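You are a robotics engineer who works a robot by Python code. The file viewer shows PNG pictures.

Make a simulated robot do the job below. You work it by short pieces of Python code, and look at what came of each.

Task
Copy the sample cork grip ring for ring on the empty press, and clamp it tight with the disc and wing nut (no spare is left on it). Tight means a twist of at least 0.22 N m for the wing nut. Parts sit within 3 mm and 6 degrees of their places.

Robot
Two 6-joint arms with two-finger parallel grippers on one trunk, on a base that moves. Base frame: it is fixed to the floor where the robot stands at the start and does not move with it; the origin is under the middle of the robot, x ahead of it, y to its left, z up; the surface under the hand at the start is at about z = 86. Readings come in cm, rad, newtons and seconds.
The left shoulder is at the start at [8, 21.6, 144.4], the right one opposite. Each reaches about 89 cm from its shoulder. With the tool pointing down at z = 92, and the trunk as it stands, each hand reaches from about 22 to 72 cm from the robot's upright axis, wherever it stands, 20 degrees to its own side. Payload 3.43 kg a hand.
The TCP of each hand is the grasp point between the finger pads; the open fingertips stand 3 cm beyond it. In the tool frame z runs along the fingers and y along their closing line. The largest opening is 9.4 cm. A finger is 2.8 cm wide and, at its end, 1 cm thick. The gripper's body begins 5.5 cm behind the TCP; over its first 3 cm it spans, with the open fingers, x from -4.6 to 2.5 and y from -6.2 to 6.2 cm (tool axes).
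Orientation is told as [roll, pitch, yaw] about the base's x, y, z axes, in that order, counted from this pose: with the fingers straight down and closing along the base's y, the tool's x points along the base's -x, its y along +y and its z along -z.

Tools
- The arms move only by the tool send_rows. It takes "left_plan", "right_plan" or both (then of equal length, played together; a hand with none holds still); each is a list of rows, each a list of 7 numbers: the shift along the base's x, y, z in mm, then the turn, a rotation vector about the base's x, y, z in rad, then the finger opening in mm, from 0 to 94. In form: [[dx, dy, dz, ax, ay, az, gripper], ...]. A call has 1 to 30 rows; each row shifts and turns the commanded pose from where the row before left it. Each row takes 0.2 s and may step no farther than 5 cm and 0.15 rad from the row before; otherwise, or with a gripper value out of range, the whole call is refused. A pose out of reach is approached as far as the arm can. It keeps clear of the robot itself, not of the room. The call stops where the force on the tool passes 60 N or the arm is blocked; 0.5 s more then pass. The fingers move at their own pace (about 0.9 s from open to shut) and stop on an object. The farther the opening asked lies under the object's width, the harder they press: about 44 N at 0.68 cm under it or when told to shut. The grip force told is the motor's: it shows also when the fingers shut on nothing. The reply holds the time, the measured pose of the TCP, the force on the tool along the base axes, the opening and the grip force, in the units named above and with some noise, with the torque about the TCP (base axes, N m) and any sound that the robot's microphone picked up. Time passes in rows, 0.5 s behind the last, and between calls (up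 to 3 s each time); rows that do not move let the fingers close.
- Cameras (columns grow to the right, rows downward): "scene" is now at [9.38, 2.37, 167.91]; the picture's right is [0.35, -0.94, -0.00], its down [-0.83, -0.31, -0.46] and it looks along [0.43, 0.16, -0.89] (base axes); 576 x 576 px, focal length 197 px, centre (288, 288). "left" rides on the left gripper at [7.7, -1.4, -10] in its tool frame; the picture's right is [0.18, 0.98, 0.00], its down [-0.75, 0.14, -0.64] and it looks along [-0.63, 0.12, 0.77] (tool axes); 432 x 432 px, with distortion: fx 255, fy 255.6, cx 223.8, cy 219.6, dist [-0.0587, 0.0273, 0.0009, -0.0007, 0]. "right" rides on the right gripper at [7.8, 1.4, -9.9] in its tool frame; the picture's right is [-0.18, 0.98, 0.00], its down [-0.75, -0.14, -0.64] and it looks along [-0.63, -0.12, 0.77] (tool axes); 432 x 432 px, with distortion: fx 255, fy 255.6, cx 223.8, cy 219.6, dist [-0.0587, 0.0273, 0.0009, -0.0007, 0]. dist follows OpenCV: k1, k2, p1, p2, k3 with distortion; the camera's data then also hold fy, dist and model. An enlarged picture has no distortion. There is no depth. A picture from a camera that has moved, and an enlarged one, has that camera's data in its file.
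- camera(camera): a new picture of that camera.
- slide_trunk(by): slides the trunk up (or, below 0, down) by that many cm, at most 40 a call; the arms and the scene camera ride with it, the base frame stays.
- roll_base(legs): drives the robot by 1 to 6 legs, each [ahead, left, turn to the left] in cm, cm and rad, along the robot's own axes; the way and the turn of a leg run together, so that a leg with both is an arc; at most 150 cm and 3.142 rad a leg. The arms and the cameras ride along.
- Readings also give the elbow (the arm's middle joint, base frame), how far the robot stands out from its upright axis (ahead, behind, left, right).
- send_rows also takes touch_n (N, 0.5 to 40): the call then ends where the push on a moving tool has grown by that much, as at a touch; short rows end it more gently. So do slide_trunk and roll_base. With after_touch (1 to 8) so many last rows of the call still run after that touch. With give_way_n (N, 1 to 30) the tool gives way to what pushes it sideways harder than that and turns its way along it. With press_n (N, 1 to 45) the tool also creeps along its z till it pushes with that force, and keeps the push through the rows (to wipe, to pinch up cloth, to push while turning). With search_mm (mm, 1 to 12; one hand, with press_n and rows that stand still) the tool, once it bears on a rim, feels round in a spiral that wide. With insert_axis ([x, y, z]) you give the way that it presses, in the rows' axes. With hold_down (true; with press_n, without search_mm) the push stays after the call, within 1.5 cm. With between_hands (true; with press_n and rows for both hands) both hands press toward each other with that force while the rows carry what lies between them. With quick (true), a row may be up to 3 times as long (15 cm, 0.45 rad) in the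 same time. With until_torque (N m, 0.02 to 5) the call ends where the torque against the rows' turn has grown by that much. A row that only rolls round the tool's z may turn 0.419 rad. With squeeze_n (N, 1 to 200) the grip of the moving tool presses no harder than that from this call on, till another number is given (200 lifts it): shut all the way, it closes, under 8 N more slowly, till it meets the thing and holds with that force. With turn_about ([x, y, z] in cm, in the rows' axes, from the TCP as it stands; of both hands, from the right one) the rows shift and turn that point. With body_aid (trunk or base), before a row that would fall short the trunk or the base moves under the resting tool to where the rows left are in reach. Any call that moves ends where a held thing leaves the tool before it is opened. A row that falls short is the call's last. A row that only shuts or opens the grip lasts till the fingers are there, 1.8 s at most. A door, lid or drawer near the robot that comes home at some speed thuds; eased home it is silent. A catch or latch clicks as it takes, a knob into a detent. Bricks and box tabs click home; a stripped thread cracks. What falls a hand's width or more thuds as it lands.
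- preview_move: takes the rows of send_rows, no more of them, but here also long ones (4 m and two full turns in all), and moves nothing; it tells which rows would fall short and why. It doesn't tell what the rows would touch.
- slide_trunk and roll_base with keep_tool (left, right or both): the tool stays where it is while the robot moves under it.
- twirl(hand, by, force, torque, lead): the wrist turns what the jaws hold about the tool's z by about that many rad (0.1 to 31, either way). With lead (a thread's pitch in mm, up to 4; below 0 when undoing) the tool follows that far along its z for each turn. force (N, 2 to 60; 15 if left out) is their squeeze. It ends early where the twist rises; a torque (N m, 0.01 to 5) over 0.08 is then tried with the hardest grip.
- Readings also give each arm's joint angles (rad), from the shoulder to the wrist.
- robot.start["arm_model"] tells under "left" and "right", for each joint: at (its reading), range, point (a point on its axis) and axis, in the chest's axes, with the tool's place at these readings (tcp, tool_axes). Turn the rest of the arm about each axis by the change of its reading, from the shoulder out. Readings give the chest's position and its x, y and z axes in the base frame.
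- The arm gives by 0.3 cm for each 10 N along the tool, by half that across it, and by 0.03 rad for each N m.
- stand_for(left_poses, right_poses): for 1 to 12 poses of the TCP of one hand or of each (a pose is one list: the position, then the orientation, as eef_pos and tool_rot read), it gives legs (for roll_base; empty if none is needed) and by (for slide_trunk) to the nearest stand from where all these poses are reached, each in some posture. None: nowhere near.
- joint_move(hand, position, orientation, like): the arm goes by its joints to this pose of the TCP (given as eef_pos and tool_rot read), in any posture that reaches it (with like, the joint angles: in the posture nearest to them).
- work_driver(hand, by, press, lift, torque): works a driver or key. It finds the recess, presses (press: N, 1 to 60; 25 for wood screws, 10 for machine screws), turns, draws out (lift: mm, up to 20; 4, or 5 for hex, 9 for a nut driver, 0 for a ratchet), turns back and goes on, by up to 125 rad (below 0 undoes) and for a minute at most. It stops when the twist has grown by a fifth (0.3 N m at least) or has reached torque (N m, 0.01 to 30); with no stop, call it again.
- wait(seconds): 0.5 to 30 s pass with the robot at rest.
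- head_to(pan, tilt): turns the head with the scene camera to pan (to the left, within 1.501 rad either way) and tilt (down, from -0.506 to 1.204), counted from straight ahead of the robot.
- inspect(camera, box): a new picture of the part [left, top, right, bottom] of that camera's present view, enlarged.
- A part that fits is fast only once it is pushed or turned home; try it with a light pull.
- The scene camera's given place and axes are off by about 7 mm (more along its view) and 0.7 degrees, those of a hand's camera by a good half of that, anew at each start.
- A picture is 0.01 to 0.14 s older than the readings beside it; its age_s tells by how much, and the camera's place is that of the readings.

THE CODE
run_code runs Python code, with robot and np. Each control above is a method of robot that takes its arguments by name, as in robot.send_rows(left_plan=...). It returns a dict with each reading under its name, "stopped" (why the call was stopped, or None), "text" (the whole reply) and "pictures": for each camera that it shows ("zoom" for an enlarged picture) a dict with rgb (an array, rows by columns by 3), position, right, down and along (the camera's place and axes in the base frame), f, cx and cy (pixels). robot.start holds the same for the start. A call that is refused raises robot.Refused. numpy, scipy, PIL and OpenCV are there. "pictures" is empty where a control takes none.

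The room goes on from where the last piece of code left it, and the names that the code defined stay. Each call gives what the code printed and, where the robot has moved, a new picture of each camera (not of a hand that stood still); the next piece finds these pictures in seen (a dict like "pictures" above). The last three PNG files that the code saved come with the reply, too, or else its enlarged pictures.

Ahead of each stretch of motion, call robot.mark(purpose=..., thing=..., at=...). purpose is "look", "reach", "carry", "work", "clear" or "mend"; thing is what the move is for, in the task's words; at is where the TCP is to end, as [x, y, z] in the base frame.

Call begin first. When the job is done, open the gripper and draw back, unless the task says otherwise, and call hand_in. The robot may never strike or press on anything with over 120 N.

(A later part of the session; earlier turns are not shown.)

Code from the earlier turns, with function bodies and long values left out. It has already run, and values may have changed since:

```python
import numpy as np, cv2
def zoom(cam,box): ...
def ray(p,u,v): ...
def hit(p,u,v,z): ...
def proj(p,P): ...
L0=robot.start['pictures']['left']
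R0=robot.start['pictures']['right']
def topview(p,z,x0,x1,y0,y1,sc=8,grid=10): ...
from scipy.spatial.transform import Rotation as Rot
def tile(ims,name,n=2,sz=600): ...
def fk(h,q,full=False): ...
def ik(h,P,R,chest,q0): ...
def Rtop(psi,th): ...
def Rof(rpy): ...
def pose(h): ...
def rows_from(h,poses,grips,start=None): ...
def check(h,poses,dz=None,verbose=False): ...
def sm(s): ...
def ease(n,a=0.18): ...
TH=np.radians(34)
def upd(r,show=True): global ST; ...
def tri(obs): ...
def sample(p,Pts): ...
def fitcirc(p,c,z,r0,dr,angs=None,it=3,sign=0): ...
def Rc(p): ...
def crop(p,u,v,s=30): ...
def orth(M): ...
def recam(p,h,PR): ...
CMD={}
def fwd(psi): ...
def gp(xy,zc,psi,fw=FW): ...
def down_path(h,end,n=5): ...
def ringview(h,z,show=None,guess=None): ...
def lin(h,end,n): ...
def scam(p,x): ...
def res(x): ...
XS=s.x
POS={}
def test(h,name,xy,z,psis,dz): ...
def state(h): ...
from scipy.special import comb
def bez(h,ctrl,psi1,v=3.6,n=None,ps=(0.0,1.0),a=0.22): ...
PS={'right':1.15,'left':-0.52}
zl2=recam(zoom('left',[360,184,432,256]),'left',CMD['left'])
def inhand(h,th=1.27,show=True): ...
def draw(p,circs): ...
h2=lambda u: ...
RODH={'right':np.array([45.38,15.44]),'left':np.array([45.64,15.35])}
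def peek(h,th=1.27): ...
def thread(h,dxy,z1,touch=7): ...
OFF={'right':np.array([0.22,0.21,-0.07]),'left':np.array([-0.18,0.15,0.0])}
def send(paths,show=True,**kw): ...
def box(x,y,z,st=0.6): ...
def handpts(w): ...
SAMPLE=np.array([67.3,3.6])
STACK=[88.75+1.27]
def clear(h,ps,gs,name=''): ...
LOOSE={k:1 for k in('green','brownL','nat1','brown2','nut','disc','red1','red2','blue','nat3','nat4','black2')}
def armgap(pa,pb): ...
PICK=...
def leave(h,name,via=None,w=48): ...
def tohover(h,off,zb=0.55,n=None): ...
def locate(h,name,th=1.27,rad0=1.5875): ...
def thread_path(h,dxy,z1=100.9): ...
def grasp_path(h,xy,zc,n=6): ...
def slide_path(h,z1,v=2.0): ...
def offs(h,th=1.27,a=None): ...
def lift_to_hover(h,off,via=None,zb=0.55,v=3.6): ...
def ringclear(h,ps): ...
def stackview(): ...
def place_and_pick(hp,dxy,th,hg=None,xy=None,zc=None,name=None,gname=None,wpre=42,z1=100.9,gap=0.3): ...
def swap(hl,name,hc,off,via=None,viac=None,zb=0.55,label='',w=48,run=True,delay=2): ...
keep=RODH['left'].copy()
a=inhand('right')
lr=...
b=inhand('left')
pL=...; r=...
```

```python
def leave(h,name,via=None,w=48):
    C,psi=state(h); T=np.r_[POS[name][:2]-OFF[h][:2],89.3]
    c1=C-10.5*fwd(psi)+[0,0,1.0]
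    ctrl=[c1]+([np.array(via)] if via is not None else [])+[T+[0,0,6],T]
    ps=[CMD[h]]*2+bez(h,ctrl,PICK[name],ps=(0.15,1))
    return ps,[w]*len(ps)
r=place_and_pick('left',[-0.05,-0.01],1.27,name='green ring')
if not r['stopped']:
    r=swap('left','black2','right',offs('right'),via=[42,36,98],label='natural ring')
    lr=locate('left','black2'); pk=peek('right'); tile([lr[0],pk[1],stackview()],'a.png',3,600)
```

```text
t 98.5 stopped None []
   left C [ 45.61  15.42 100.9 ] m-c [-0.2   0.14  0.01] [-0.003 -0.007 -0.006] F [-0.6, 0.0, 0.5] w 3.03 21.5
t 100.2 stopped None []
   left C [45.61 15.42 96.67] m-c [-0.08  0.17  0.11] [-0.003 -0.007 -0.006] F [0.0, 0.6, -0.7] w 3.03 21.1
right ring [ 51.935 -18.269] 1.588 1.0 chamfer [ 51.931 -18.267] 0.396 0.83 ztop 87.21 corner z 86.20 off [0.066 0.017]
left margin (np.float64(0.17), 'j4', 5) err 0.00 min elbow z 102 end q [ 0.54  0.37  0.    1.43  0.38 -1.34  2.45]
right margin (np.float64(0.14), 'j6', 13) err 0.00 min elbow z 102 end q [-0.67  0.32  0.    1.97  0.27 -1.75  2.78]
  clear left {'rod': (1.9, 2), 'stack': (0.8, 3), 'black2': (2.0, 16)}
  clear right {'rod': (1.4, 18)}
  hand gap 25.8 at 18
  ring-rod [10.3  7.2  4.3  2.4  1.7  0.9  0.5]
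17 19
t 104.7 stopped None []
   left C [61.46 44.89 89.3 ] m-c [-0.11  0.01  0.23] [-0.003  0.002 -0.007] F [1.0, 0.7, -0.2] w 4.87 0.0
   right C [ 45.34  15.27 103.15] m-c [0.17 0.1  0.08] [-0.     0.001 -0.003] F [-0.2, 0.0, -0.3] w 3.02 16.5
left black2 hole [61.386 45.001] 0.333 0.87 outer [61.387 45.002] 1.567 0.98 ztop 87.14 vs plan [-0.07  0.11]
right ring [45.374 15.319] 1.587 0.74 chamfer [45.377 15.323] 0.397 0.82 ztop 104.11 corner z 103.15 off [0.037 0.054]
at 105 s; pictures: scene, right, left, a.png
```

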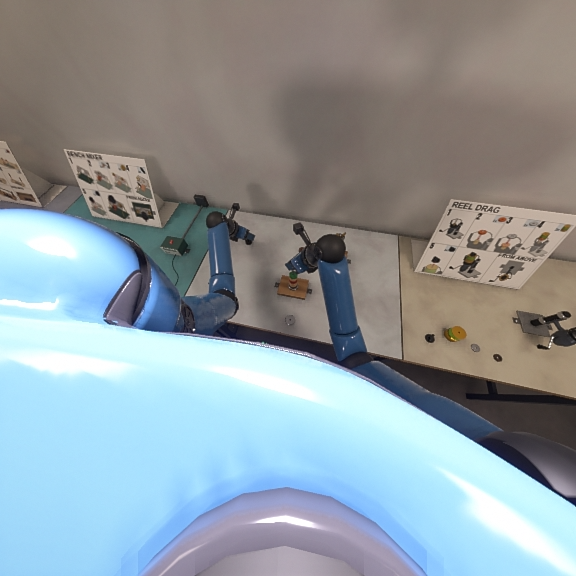

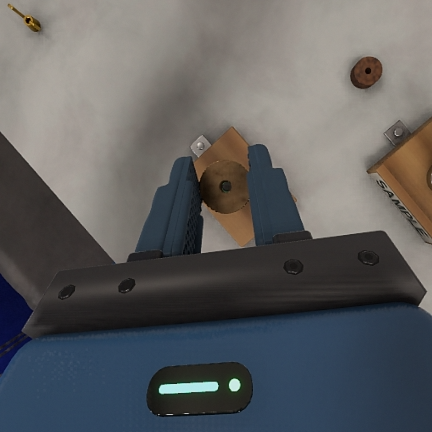

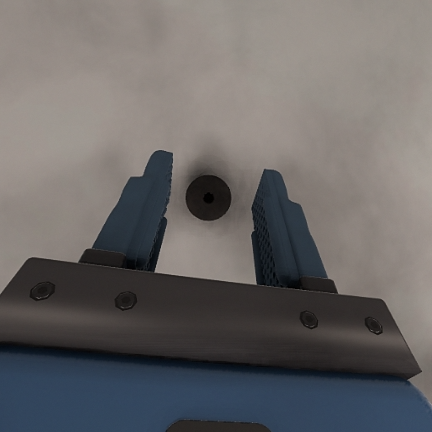

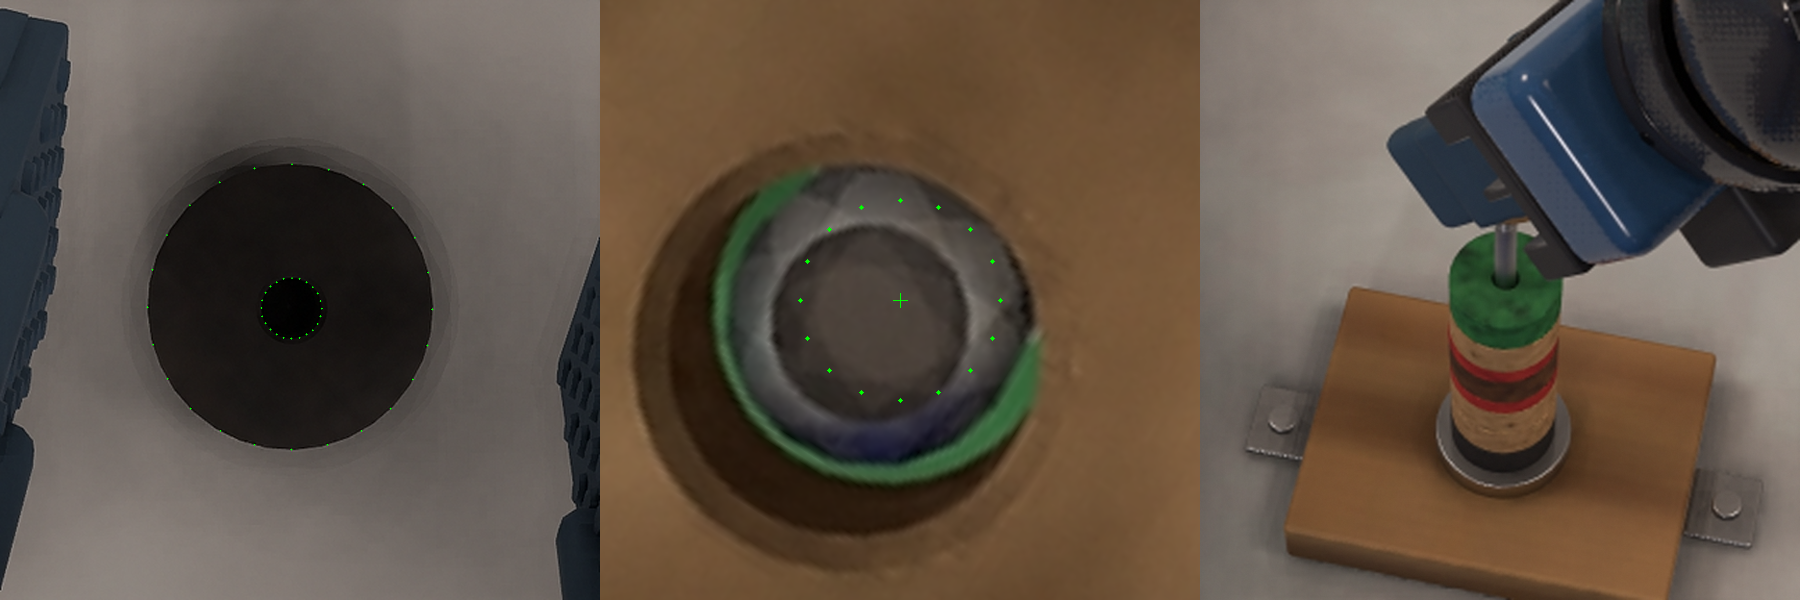

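```python
r=place_and_pick('right',[-0.04,0.05],1.27,'left',lr[1],86.1,'natural ring','black2',gap=0.33)
b=inhand('left')
PICK['disc']=1.3
pl,gl=leave('right','disc',[33,6,97],60); gl=[48,48,50,52,55,58]+[60]*(len(pl)-6)
pc=[CMD['left']]*2+lift_to_hover('left',offs('left',a=b))
check('right',pl);check('left',pc);clear('right',pl,gl);clear('left',pc,0);armgap(pl,pc);ringclear('left',pc);print(len(pl),len(pc))
print(robot.preview_move(right_plan=rows_from('right',pl+[gp(POS['disc'],86.2,1.3)],gl+[60],CMD['right']))['text'])
```

```text
t 107.1 stopped None []
   right C [ 45.3   15.32 100.9 ] m-c [0.02 0.21 0.15] [-0.     0.001 -0.003] F [-0.4, -0.4, -0.2] w 3.05 21.1
   left C [61.39 45.   86.1 ] m-c [-0.11  0.03  0.08] [-0.003  0.002 -0.007] F [0.0, -0.6, 0.3] w 4.24 0.0
t 108.5 stopped None []
   right C [45.3  15.32 97.97] m-c [ 0.16  0.23 -0.01] [-0.     0.001 -0.003] F [-0.9, 0.1, 0.4] w 3.04 20.8
   left C [61.39 45.   86.1 ] m-c [-0.14  0.04  0.11] [-0.002 -0.004 -0.005] F [0.3, -1.3, 0.2] w 3.13 17.0
left ring [61.448 45.034] 1.583 0.81 chamfer [61.433 45.034] 0.363 0.88 ztop 87.80 corner z 86.10 off [0.061 0.033]
right margin (np.float64(0.26), 'j7', 1) err 0.00 min elbow z 102 end q [-0.8  -0.15  0.    2.07  0.27 -1.39  2.67]
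left margin (np.float64(0.05), 'j6', 13) err 0.00 min elbow z 102 end q [-0.01 -0.02  0.    2.43  0.29 -1.87  2.79]
  clear right {'rod': (2.0, 1), 'stack': (0.8, 1), 'disc': (1.9, 10)}
  clear left {'rod': (1.2, 17)}
  hand gap 4.0 at 17
  ring-rod [11.3  7.9  4.8  2.6  1.8  0.9  0.5]
11 18
every row is in reach
at 108 s; pictures: scene, right, left, 185_zoom.png
```

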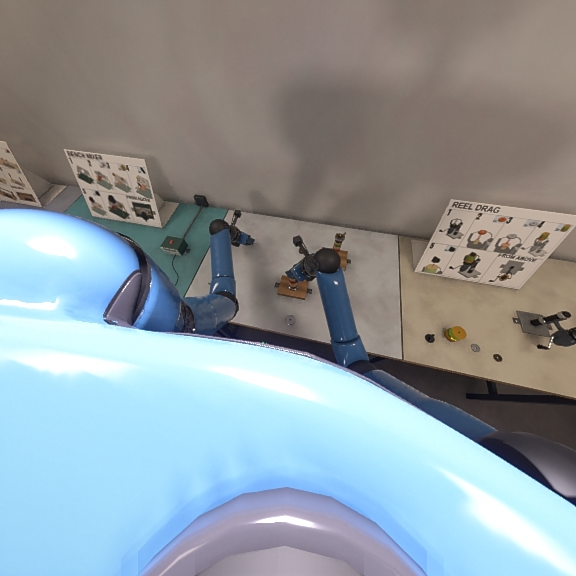

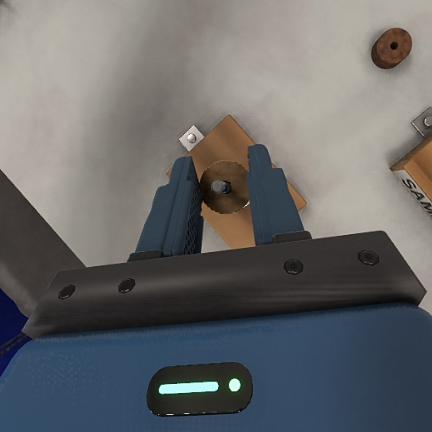

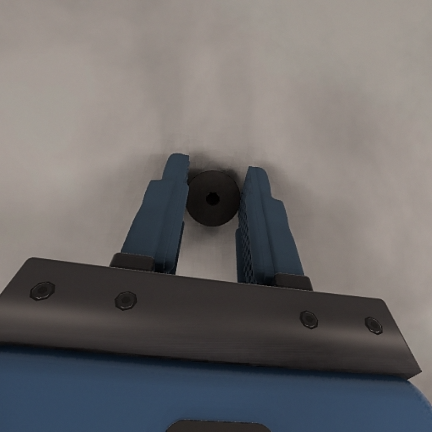

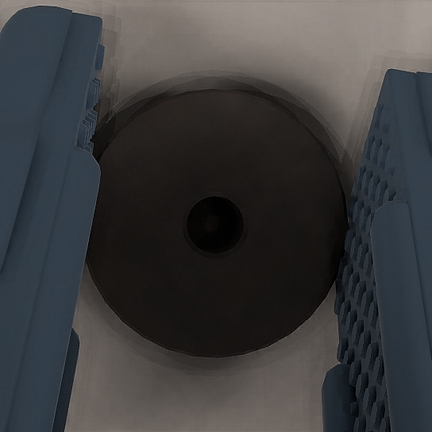

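```python
zz=np.arange(99.8,102.6,0.005); best=None
ax=np.array([45.615,15.30]); 
rowsI=[]
for ang in np.linspace(1.0,2.6,9):
    Pts=np.stack([np.full_like(zz,ax[0]+0.3*np.cos(ang)),np.full_like(zz,ax[1]+0.3*np.sin(ang)),zz],-1)[None]
    I=sample(zl2,Pts)[0].mean(1); rowsI.append(I)
    sel=(zz>100.7)&(zz<102.3); J=I[sel]-np.convolve(I,np.ones(41)/41,'same')[sel]
    ps_=np.arange(0.07,0.3,0.001); amp=[abs((J*np.exp(2j*np.pi*zz[sel]/p)).sum()) for p in ps_]
    print(round(ang,1),round(ps_[np.argmax(amp)],3),round(max(amp)))
P,R=CMD['left']; p=b[0]; C,psi=state('left')
c,rad,q=fitcirc(p,C,87.25,0.34,0.06,sign=1); print(c-C[:2],rad,q)
offL=Rot.from_euler('z',PS['left']-psi).apply([*(c-C[:2]),0])[:2]
C,psi=state('right')
pl=[CMD['right']]*2+bez('right',[C-6*fwd(psi)+[0,0,0.5],[38,3,96.5]],1.2)
pc=[CMD['left']]*2+lift_to_hover('left',offL)
check('right',pl);clear('right',pl,48);armgap(pl,pc)
```

```text
1.0 0.103 254
1.2 0.108 298
1.4 0.1 904
1.6 0.101 1491
1.8 0.101 2471
2.0 0.102 353
2.2 0.1 8279
2.4 0.1 5513
2.6 0.099 3389
[-0.01616564  0.01483708] 0.33581648952320975 1.0
right margin (np.float64(0.26), 'j7', 1) err 0.00 min elbow z 102 end q [-0.47 -0.09  0.    2.26  0.38 -1.69  2.55]
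  clear right {'rod': (2.0, 2), 'stack': (0.8, 2)}
  hand gap 7.1 at 17
at 108 s; pictures: none, as the robot has not moved
```

```python
pl=[CMD['right']]*2+bez('right',[C-6*fwd(psi)+[0,0,0.5],[36.5,2.5,95.5]],1.2)
check('right',pl);clear('right',pl,48);armgap(pl,pc)
robot.mark(purpose='carry',thing='black ring',at=list(pc[-1][0]))
r=send({'right':(pl,48),'left':(pc,0)})
pk=peek('left'); tile([draw(pk[0],[(pk[2],pk[3],1.5875,(0,255,0))]),pk[1],stackview()],'a.png',3,600)
```

```text
right margin (np.float64(0.26), 'j7', 1) err 0.00 min elbow z 102 end q [-0.48 -0.15  0.    2.28  0.38 -1.65  2.55]
  clear right {'rod': (2.0, 2), 'stack': (0.7, 2)}
  hand gap 8.1 at 17
t 113.3 stopped None []
   right C [36.5  2.5 95.5] m-c [-0.01  0.2   0.01] [ 0.002 -0.002 -0.006] F [0.8, 0.2, -0.8] w 4.81 0.2
   left C [ 45.65  15.4  103.15] m-c [-0.2  -0.11  0.1 ] [ 0.001 -0.    -0.003] F [0.2, -0.3, 0.3] w 3.13 17.0
left ring [45.637 15.418] 1.588 1.0 chamfer [45.61  15.393] 0.372 0.88 ztop 104.27 corner z 103.15 off [-0.011  0.016]
at 113 s; pictures: scene, right, left, a.png
```

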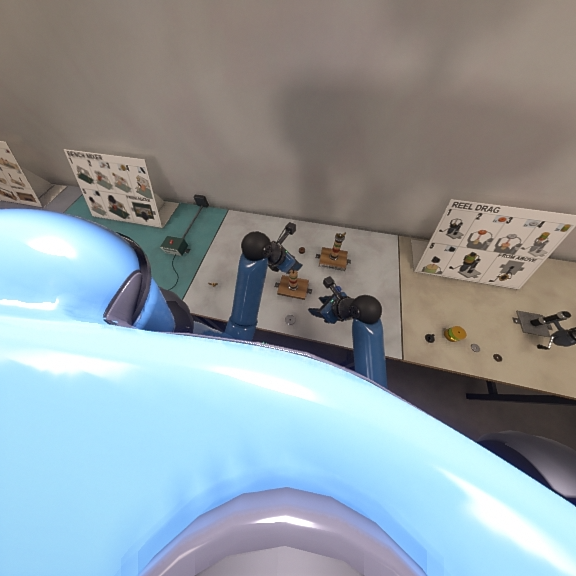

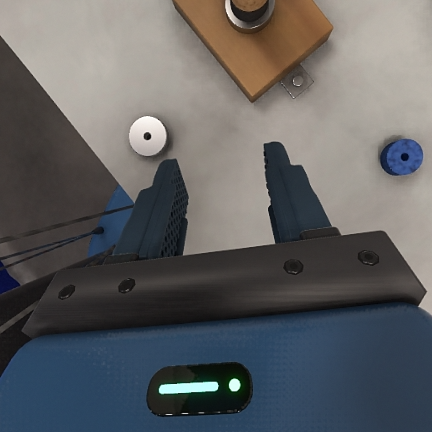

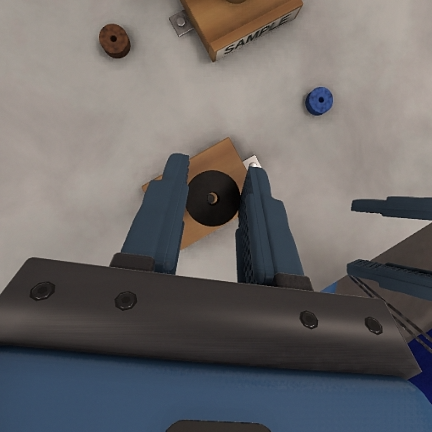

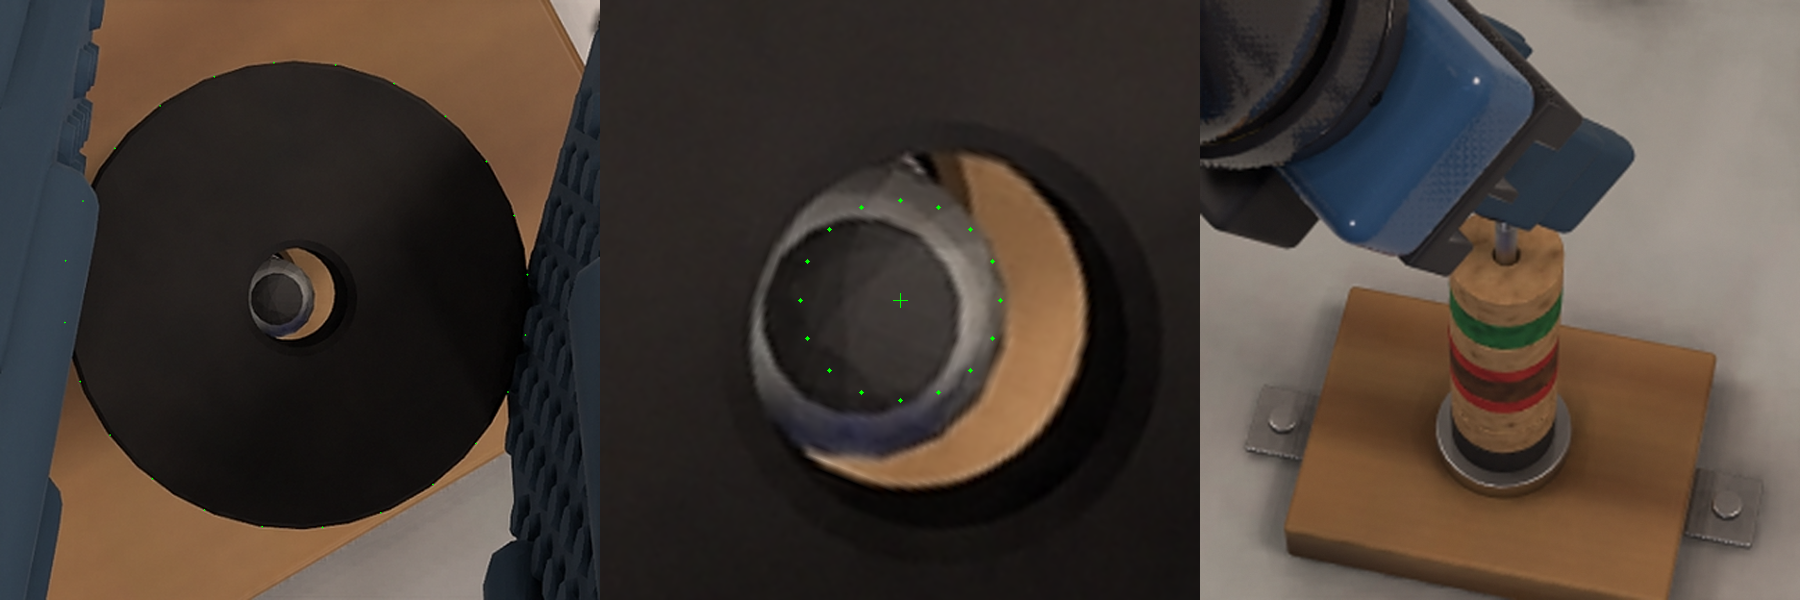

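```python
r=place_and_pick('left',[-0.03,0.07],1.27,name='black ring',z1=100.9)
S=scam(robot.camera(camera='scene')['pictures']['scene'],XS)
u,v=proj(S,POS['nut']); zn=scam(zoom('scene',[int(u)-16,int(v)-16,int(u)+16,int(v)+16]),XS)
u,v=proj(S,np.r_[SAMPLE,102]); zsn=scam(zoom('scene',[int(u)-16,int(v)-16,int(u)+16,int(v)+16]),XS)
zd=recam(zoom('right',[112,100,184,172]),'right',CMD['right'])
tile([zn['rgb'],zsn['rgb'],zd['rgb']],'a.png',3,576); print(STACK)
```

```text
t 114.9 stopped None []
   left C [ 45.62  15.47 100.9 ] m-c [-0.23  0.06  0.09] [ 0.001 -0.    -0.003] F [-0.7, -0.9, 0.5] w 3.13 16.5
t 115.8 stopped None []
   left C [45.62 15.47 99.21] m-c [-0.14  0.06  0.07] [ 0.003 -0.003  0.001] F [1.3, -0.7, 0.1] w 3.13 16.5
[100.17999999999998]
at 116 s; pictures: scene, left, a.png
```

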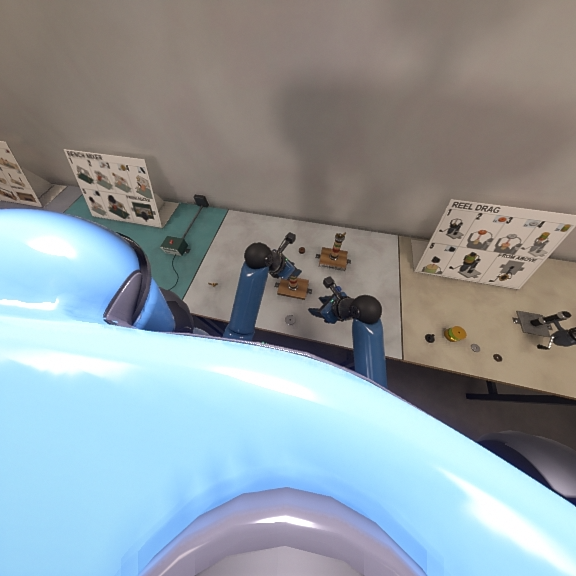

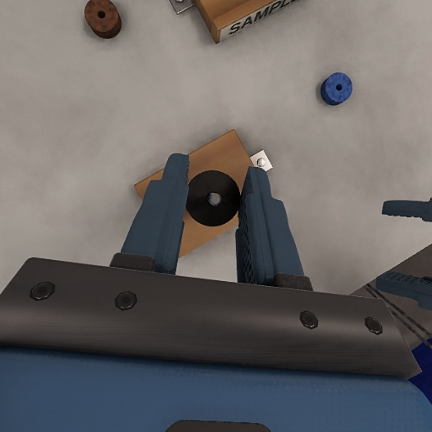

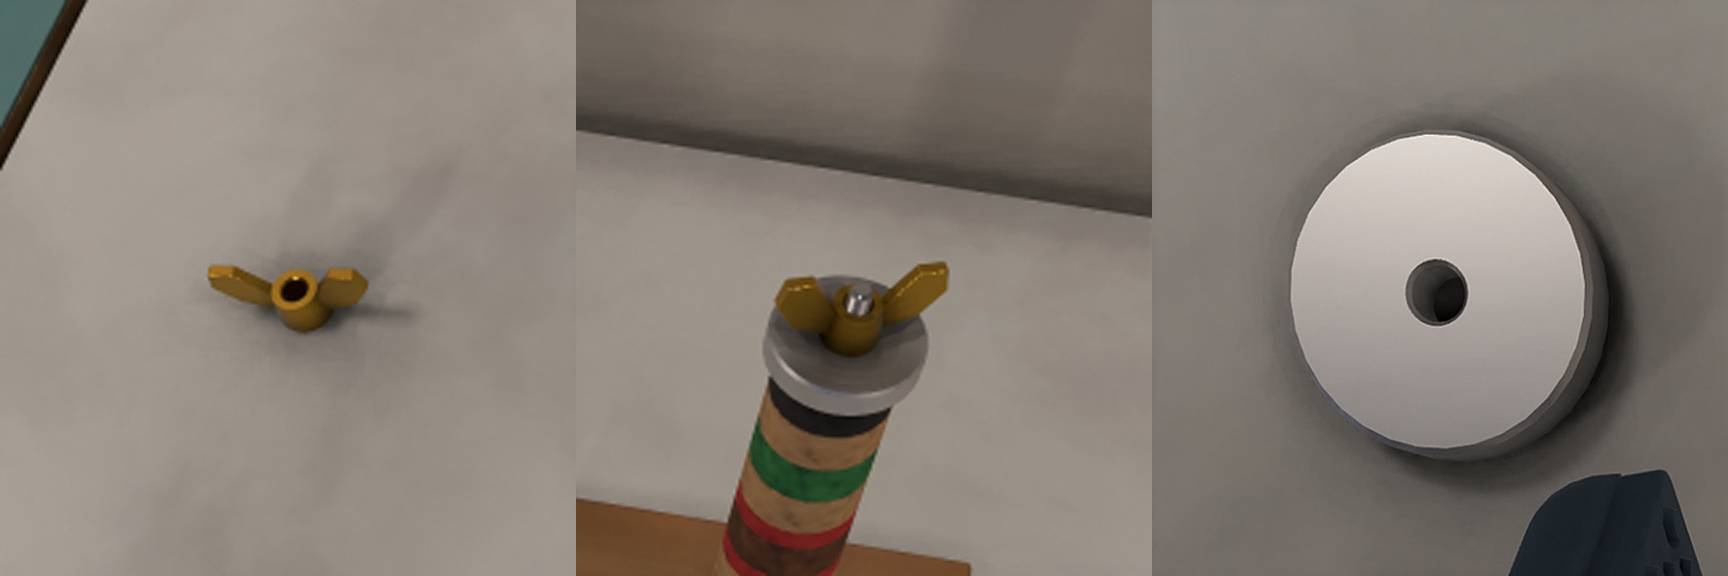

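```python
hb=hit(zn,305,307,86.1); print('hub base',hb.round(2))
for z in(87.3,87.5): print('hub top',hit(zn,294,289,z).round(2),np.linalg.norm(hit(zn,271,289,z)-hit(zn,317,289,z)))
for z in(88.0,88.3,88.6):
    A=hit(zn,211,268,z);B=hit(zn,353,271,z); print(z,((A+B)/2).round(2),np.linalg.norm(A-B).round(2),np.arctan2(*(A-B)[1::-1]).round(3))
for z in(87.3,87.6,87.9):
    A=hit(zn,208,276,z);B=hit(zn,367,286,z); print('tip',z,((A+B)/2).round(2),np.linalg.norm(A-B).round(2),np.arctan2(*(A-B)[1::-1]).round(3))
for z in(86.7,86.9):
    g=hit(zd,284*.75,292*.75,z); c,rad,q=fitcirc(zd,g,z,1.95,0.15,sign=-1); c2,r2,q2=fitcirc(zd,g,z,0.4,0.08,sign=1); print('disc',z,c.round(2),rad,q,c2.round(2),r2,q2)
    print([np.linalg.norm(hit(zd,u*.75,v*.75,86.0)[:2]-c).round(2) for u,v in((456,310),(425,405),(380,440))])
```

```text
hub base [34.49 48.59 86.1 ]
hub top [34.46 48.44 87.3 ] 1.2564055242186676
hub top [34.39 48.32 87.5 ] 1.2530611654882724
88.0 [34.62 48.64 88.  ] 3.87 1.915
88.3 [34.52 48.45 88.3 ] 3.86 1.915
88.6 [34.41 48.26 88.6 ] 3.84 1.915
tip 87.3 [34.61 48.74 87.3 ] 4.42 1.869
tip 87.6 [34.5  48.56 87.6 ] 4.4 1.869
tip 87.9 [34.4  48.37 87.9 ] 4.38 1.869
disc 86.7 [31.49 11.4 ] 1.9307159217724508 1.0 [31.49 11.4 ] 0.41177147090101907 1.0
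[np.float64(2.02), np.float64(2.05), np.float64(1.99)]
disc 86.9 [31.54 11.33] 1.9152395383634813 1.0 [31.54 11.33] 0.4082012156725268 1.0
[np.float64(1.93), np.float64(1.96), np.float64(1.92)]
at 116 s; pictures: none, as the robot has not moved
```

```python
TIP=np.array([0,0,3.0])
def vp(xy,ztip,psi,th=0.0):
    R=Rtop(psi,th); return (np.array([xy[0],xy[1],ztip])-R@TIP,R)
def curve(K,n=None,v=3.6,a=0.22):
    K=np.array(K,float); m=len(K)-1; t=np.linspace(0,1,400); B=sum(comb(m,i)*np.outer(t**i*(1-t)**(m-i),K[i]) for i in range(m+1))
    L=np.r_[0,np.cumsum(np.linalg.norm(np.diff(B,axis=0),axis=1))]; n=n or int(np.ceil(L[-1]/v/(1-a)))
    ss=ease(n,a); return ss,[np.array([np.interp(s*L[-1],L,B[:,i]) for i in range(3)]) for s in ss]
POS['nut']=np.array([34.5,48.5,87.3]); POS['disc']=np.r_[np.array([31.53,11.35])+OFF['right'][:2],86.9]
P,R=CMD['left']; T0=P+R@TIP; psi0=state('left')[1]; T1=np.r_[POS['nut'][:2]-OFF['left'][:2],89.6]
ss,pts=curve([T0,T0-11*fwd(psi0),[36,36,93],T1+[0,0,3.5],T1],n=15)
pL=[CMD['left']]*2+[vp(p,p[2],psi0+(0.32-psi0)*np.clip((s-0.12)/0.83,0,1),TH*(1-np.clip((s-0.35)/0.65,0,1))) for s,p in zip(ss,pts)]
gL=[48,48]+list(np.linspace(50,62,15))
T=np.r_[POS['disc'][:2]-OFF['right'][:2],89.0]
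pR=bez('right',[T+[0,-1,5],T],1.3,n=7); gR=[48]*9+list(np.linspace(50,58,7)); pR=[CMD['right']]*9+pR
check('left',pL);check('right',pR);clear('left',pL,gL);clear('right',pR,gR);armgap(pL,pR)
pl=rows_from('left',pL,gL,CMD['left']); print(np.linalg.norm(np.array(pl)[:,3:6],axis=1).max(),np.linalg.norm(np.array(pl)[:,:3],axis=1).max())
print(robot.preview_move(left_plan=pl)['text'])
```

```text
left margin (np.float64(-0.02), 'j6', 14) err 0.00 min elbow z 102 end q [ 0.79  0.1   0.    1.91 -0.   -2.01  2.68]
right margin (np.float64(0.29), 'j4', 8) err 0.00 min elbow z 102 end q [-0.81 -0.16  0.    2.07  0.27 -1.38  2.67]
  clear left {'rod': (1.9, 0), 'stack': (0.8, 0), 'nut': (1.1, 16)}
  clear right {'disc': (1.6, 15)}
  hand gap 9.0 at 0
0.11620657633131617 32.739350066413834
left hand would fall short: row 15 (row 15: joint 5 at its end (1 is at the shoulder); short by 2.4 cm and 0.087 rad; another posture of the arm reaches the last pose; with body_aid the robot looks for a place from which the rows are in reach)
at 116 s; pictures: scene
```

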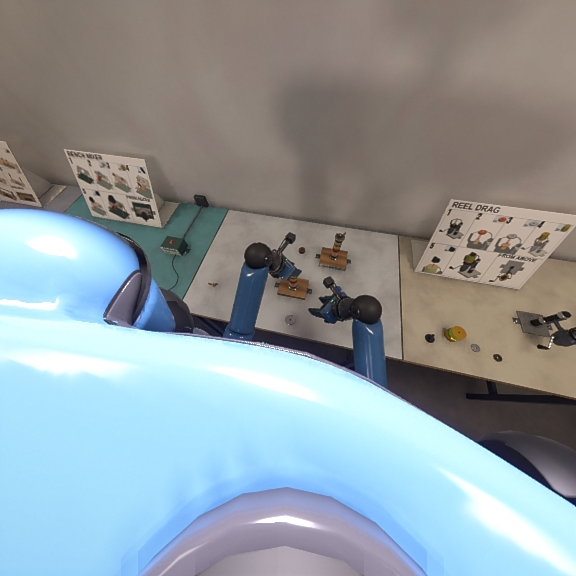

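```python
TH1=np.radians(7); T1[2]=89.3
ss,pts=curve([T0,T0-11*fwd(psi0),[36,36,92.5],T1+[0,0,3.0],T1],n=15)
pL=[CMD['left']]*2+[vp(p,p[2],psi0+(0.32-psi0)*np.clip((s-0.12)/0.83,0,1),TH+(TH1-TH)*np.clip((s-0.35)/0.65,0,1)) for s,p in zip(ss,pts)]
check('left',pL);clear('left',pL,gL);armgap(pL,pR)
t=robot.preview_move(left_plan=rows_from('left',pL+[vp(T1,86.9,0.32)],gL+[62],CMD['left']))['text']; print(t)
if 'every row' in t:
    robot.mark(purpose='reach',thing='wing nut and disc',at=list(pL[-1][0]))
    r=send({'left':(pL,gL),'right':(pR,gR)})
    Lc=recam(L0,'left',CMD['left']); u,v=proj(Lc,np.r_[T1[:2],87.3]); zn=recam(zoom('left',[int(u)-48,int(v)-48,int(u)+48,int(v)+48]),'left',CMD['left'])
    u,v=proj(recam(R0,'right',CMD['right']),np.r_[T[:2],86.9]); zd=recam(zoom('right',[int(u)-48,int(v)-48,int(u)+48,int(v)+48]),'right',CMD['right'])
    tile([zn['rgb'],zd['rgb']],'a.png',2,864); tile([stackview()],'b.png',1,800)
```

```text
left margin (np.float64(0.08), 'j4', 6) err 0.00 min elbow z 102 end q [ 0.82  0.03  0.    1.98  0.06 -1.91  2.66]
  clear left {'rod': (1.9, 0), 'stack': (0.8, 0), 'nut': (0.8, 16)}
  hand gap 9.0 at 0
left hand would fall short: row 10 (row 10: the arm would meet the robot's body; short by 3.1 cm and 0.105 rad; another posture of the arm reaches the last pose; with body_aid the robot looks for a place from which the rows are in reach)
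at 116 s; pictures: scene
```

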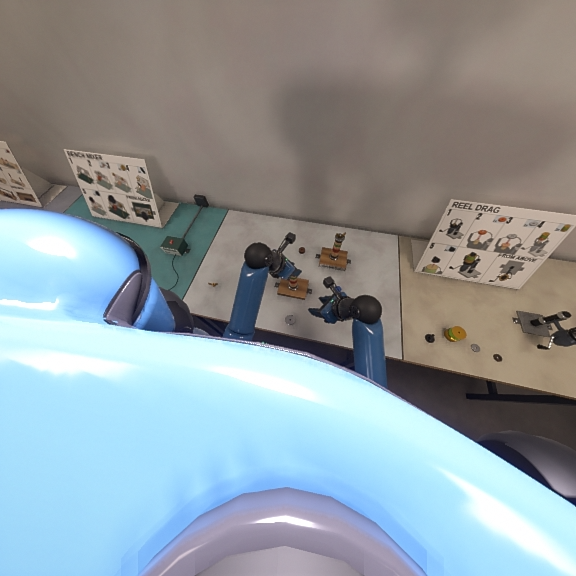

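```python
ss,pts=curve([T0,T0-11*fwd(psi0),[44,38,92.5],T1+[1,0,3.0],T1],n=15)
pL=[CMD['left']]*2+[vp(p,p[2],psi0+(0.32-psi0)*np.clip((s-0.12)/0.83,0,1),TH+(TH1-TH)*np.clip((s-0.25)/0.75,0,1)) for s,p in zip(ss,pts)]
check('left',pL);clear('left',pL,gL);armgap(pL,pR)
t=robot.preview_move(left_plan=rows_from('left',pL+[vp(T1,86.9,0.32)],gL+[62],CMD['left']))['text']; print(t)
if 'every row' in t:
    robot.mark(purpose='reach',thing='wing nut and disc',at=list(pL[-1][0]))
    r=send({'left':(pL,gL),'right':(pR,gR)})
    Lc=recam(L0,'left',CMD['left']); u,v=proj(Lc,np.r_[T1[:2],87.3]); zn=recam(zoom('left',[int(u)-48,int(v)-48,int(u)+48,int(v)+48]),'left',CMD['left'])
    u,v=proj(recam(R0,'right',CMD['right']),np.r_[T[:2],86.9]); zd=recam(zoom('right',[int(u)-48,int(v)-48,int(u)+48,int(v)+48]),'right',CMD['right'])
    tile([zn['rgb'],zd['rgb']],'a.png',2,864); tile([stackview()],'b.png',1,800)
```

```text
left margin (np.float64(0.09), 'j6', 14) err 0.00 min elbow z 102 end q [ 0.82  0.03  0.    1.98  0.06 -1.91  2.66]
  clear left {'rod': (1.9, 0), 'stack': (0.8, 3), 'nut': (0.8, 16)}
  hand gap 9.0 at 0
every row is in reach
t 120.6 stopped None []
   left C [33.57 47.98 89.13] m-c [-0.2   0.04  0.12] [ 0.002 -0.006 -0.001] F [-0.4, 0.2, 0.1] w 6.21 0.0
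   right C [31.53 11.35 89.  ] m-c [0.11 0.28 0.2 ] [-0.  0. -0.] F [-0.5, -0.1, -0.1] w 5.84 0.0
at 121 s; pictures: scene, right, left, a.png, b.png
```

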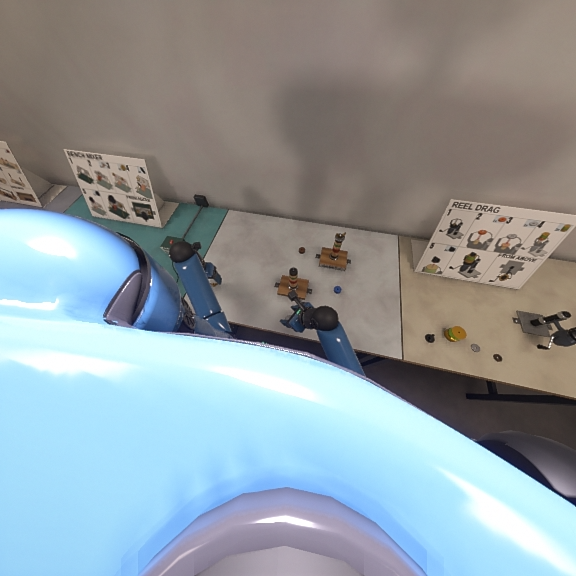

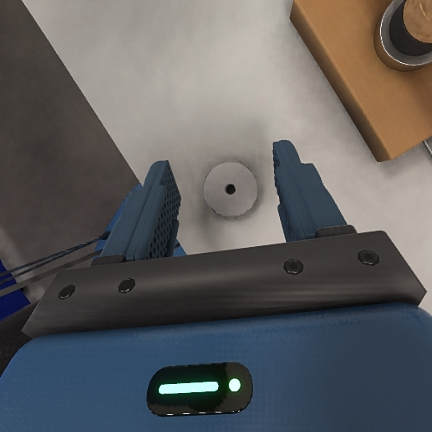

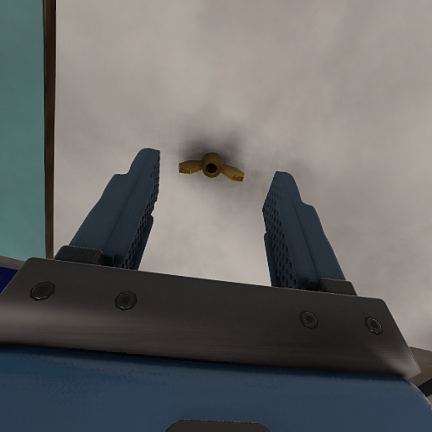

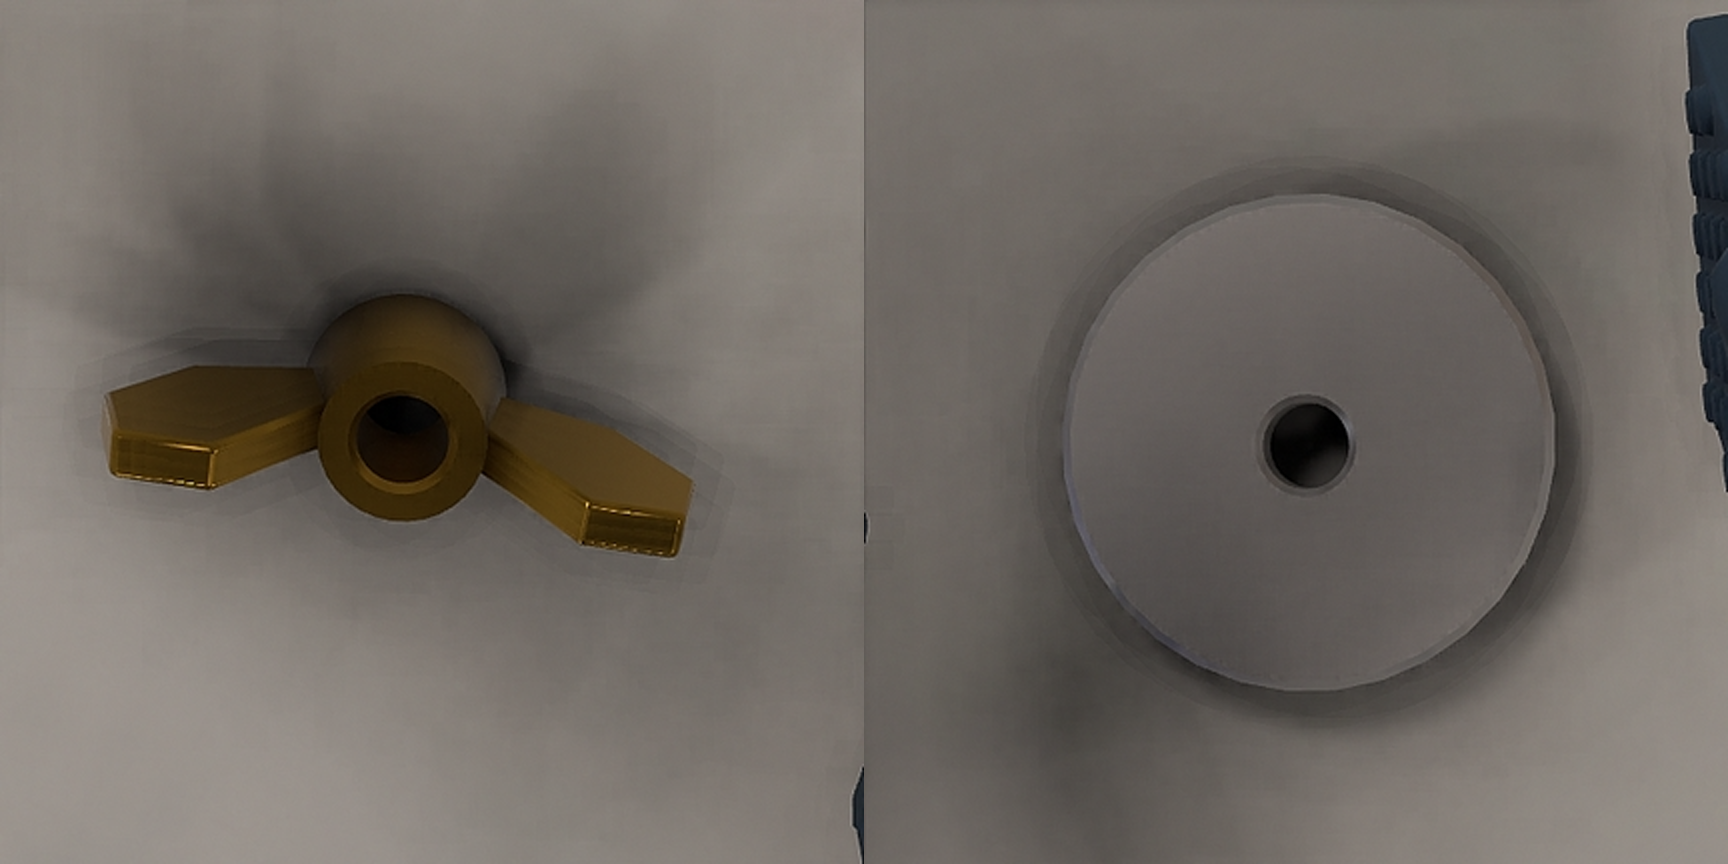

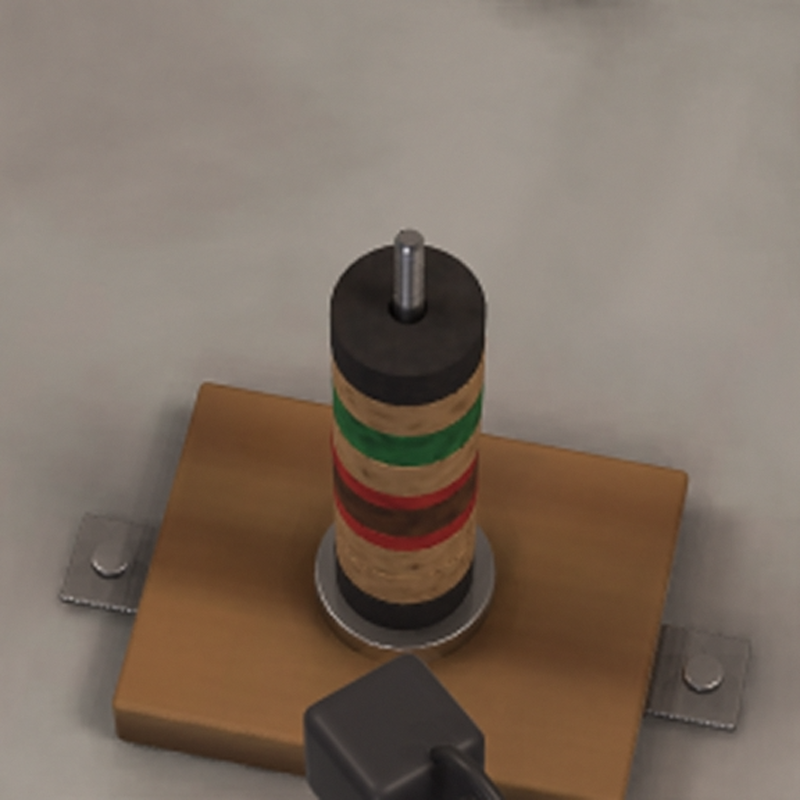

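```python
ZTL=86.0
angs=np.linspace(-1.3,1.3,50)+0.32
for zb in (86.0,):
    g=hit(zn,h2(407),h2(385),zb); cb,rb,q=fitcirc(zn,g,zb,0.8,0.1,angs=angs); print('base',cb.round(3),rb,q)
for z in(87.0,87.1,87.2,87.3):
    c,rad,q=fitcirc(zn,hit(zn,h2(403),h2(441),z),z,0.65,0.06); print('top',z,c.round(3),round(rad,3),q)
for z in(87.7,87.9,88.1):
    A=hit(zn,h2(163),h2(465),z);B=hit(zn,h2(631),h2(532),z); print('wingtop',z,((A+B)/2).round(3),np.linalg.norm(A-B).round(2),np.arctan2(*(A-B)[1::-1]).round(3))
for z in(86.7,86.8,86.9):
    g=hit(zd,h2(1307-864),h2(445),z); c,rad,q=fitcirc(zd,g,z,2.0,0.04); c2,r2,q2=fitcirc(zd,g,z,0.41,0.04); print('disc',z,c.round(3),round(rad,3),q,c2.round(3),round(r2,3),q2)
```

```text
base [34.462 48.511] 0.7794476535286122 0.96
top 87.0 [34.458 48.509] 0.62 0.975
top 87.1 [34.494 48.526] 0.616 0.975
top 87.2 [34.531 48.543] 0.612 0.975
top 87.3 [34.567 48.56 ] 0.608 0.975
wingtop 87.7 [34.329 48.448 87.7  ] 3.36 1.918
wingtop 87.9 [34.407 48.484 87.9  ] 3.31 1.918
wingtop 88.1 [34.484 48.52  88.1  ] 3.27 1.918
disc 86.7 [31.549 11.293] 1.989 1.0 [31.543 11.294] 0.409 0.9
disc 86.8 [31.555 11.289] 1.978 1.0 [31.55 11.29] 0.407 0.9
disc 86.9 [31.562 11.285] 1.968 1.0 [31.557 11.286] 0.404 0.9
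at 121 s; pictures: none, as the robot has not moved
```

```python
NC=np.array([34.47,48.515,86.0]); wd=np.array([np.cos(1.918),np.sin(1.918),0]); wn=np.array([wd[1],-wd[0],0])
for nm,pts in(('L',[(314,369),(197,366),(106,394),(113,431),(217,442),(322,398)]),('R',[(502,398),(612,424),(693,483),(684,515),(584,501),(489,431)])):
    for u,v in pts:
        o,d=ray(zn,h2(u),h2(v)); t=((NC+0.17*wn-o)@wn)/(d@wn); X=o+t*d-NC; print(nm,round(X@wd,2),round(X[2],2))
print(np.linalg.norm(hit(zn,h2(165),h2(440),88)-hit(zn,h2(162),h2(482),88)))
```

```text
L 0.71 0.26
L 1.56 0.55
L 2.13 1.36
L 2.0 2.01
L 1.29 1.94
L 0.62 0.83
R -0.73 0.28
R -1.57 0.48
R -2.11 1.42
R -1.99 2.03
R -1.27 2.04
R -0.62 0.99
0.3100601330932051
at 121 s; pictures: none, as the robot has not moved
```

```python
PSN=1.918-np.pi/2
pL=down_path('left',vp(NC,86.55,PSN),6); pR=grasp_path('right',np.array([31.555,11.29])+0.05*fwd(1.3)[:2],86.05)
check('left',pL)
robot.mark(purpose='reach',thing='wing nut and disc',at=list(pL[-1][0]))
r=send({'left':(pL,np.linspace(60,52,6)),'right':(pR,np.linspace(57,50,6))},touch_n=5)
def nutpic(h='left',half=48,zt=None):
    P,R=CMD[h]; u,v=proj(recam(L0,h,CMD[h]),P+R@np.array([0,0,2.6])); return recam(zoom(h,[int(u)-half,int(v)-half,int(u)+half,int(v)+half]),h,CMD[h])
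zn2=nutpic()
for z in(86.9,87.0,87.1):
    c,rad,q=fitcirc(zn2,NC,z,0.62,0.12); print('top',z,(c-NC[:2]).round(3),round(rad,3),q)
tile([draw(zn2,[(NC,87.0,0.62,(0,255,0)),(NC,86.0,0.78,(255,0,0))])],'a.png',1,864)
```

```text
left margin (np.float64(0.06), 'j6', 2) err 0.00 min elbow z 102 end q [ 0.79  0.08  0.    1.84 -0.   -1.92  2.7 ]
t 122.8 stopped None []
   left C [33.36 48.11 86.55] m-c [-0.19  0.16 -0.02] [-0.002 -0.005 -0.003] F [-0.3, 0.1, -0.3] w 5.2 0.0
   right C [31.57 11.34 86.05] m-c [0.24 0.05 0.19] [-0.002  0.001  0.   ] F [0.2, 0.6, -0.2] w 5.0 0.1
top 86.9 [-0.082 -0.096] 0.63 0.9583333333333334
top 87.0 [-0.025 -0.067] 0.625 0.9583333333333334
top 87.1 [ 0.032 -0.037] 0.62 0.9583333333333334
at 123 s; pictures: scene, right, left, a.png
```

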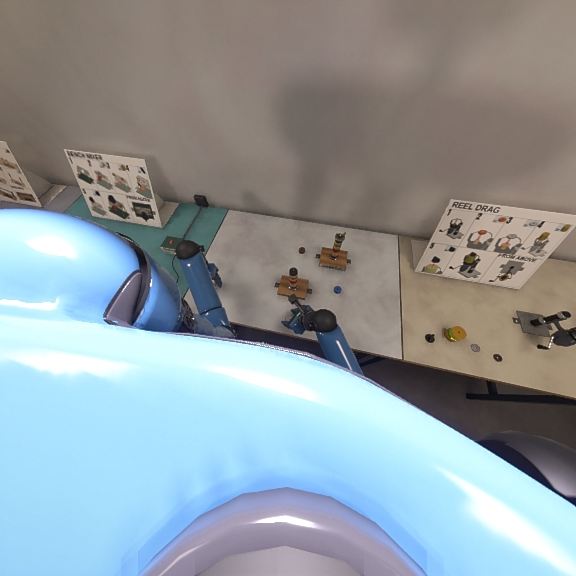

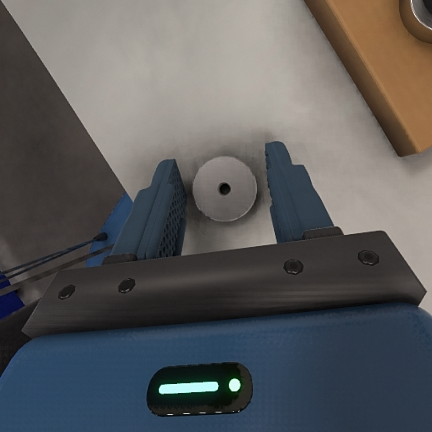

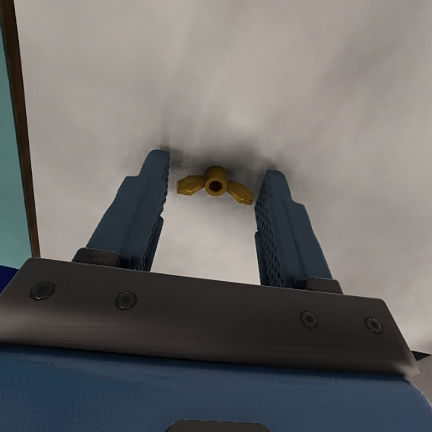

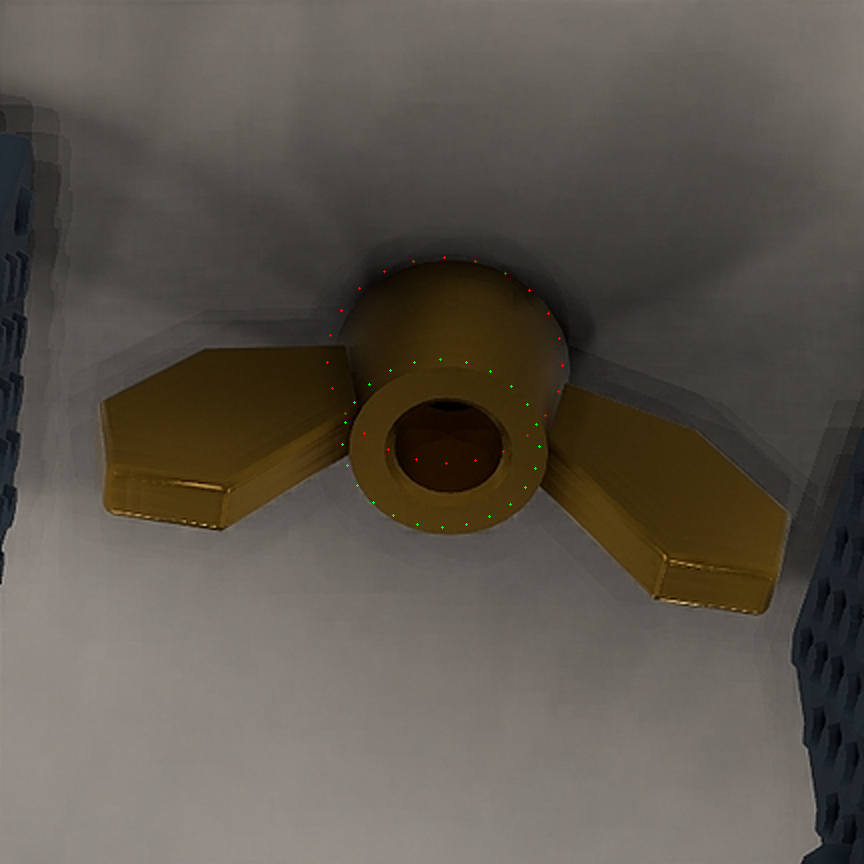

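```python
r=send({'left':([CMD['left']],0),'right':([CMD['right']],0)},squeeze_n=26); LOOSE.pop('nut');LOOSE.pop('disc')
zn3=nutpic()
for z in(87.0,87.1):
    c,rad,q=fitcirc(zn3,NC,z,0.62,0.12); print('top',z,(c-NC[:2]).round(3),round(rad,3),q)
def discfit():
    h='right'; C,psi=state(h); z=C[2]+0.7; p=recam(zoom(h,[180,143,270,233]),h,CMD[h])
    angs=np.r_[np.linspace(-0.8,0.8,40),np.pi+np.linspace(-0.6,0.6,40)]+psi
    c,rad,q=fitcirc(p,C,z,0.41,0.2,it=4,sign=1); c1,r1,q1=fitcirc(p,c,z,2.0,0.06,angs=angs)
    print('disc hole',(c-C[:2]).round(3),round(rad,3),q,'outer',(c1-C[:2]).round(3),round(r1,3),q1); return p,c1,c,z
a=discfit()
tile([draw(zn3,[(NC,87.0,0.62,(0,255,0)),(NC,86.0,0.78,(255,0,0))]),draw(a[0],[(a[1],a[3],2.0,(0,255,0)),(a[1],a[3],0.41,(0,255,0))])],'a.png',2,864)
```

```text
t 124.0 stopped None []
   left C [33.36 48.11 86.55] m-c [-0.16  0.17 -0.03] [-0.005 -0.004 -0.006] F [-0.7, 0.1, 0.1] w 4.16 25.4
   right C [31.57 11.34 86.05] m-c [0.27 0.06 0.18] [-0.002  0.001  0.   ] F [1.1, -0.7, -0.2] w 3.77 24.2
top 87.0 [-0.068 -0.026] 0.626 0.9333333333333333
top 87.1 [-0.01   0.003] 0.62 0.9416666666666667
disc hole [ 0.022 -0.032] 0.344 0.7666666666666667 outer [ 0.021 -0.032] 1.98 1.0
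at 124 s; pictures: scene, right, left, a.png
```

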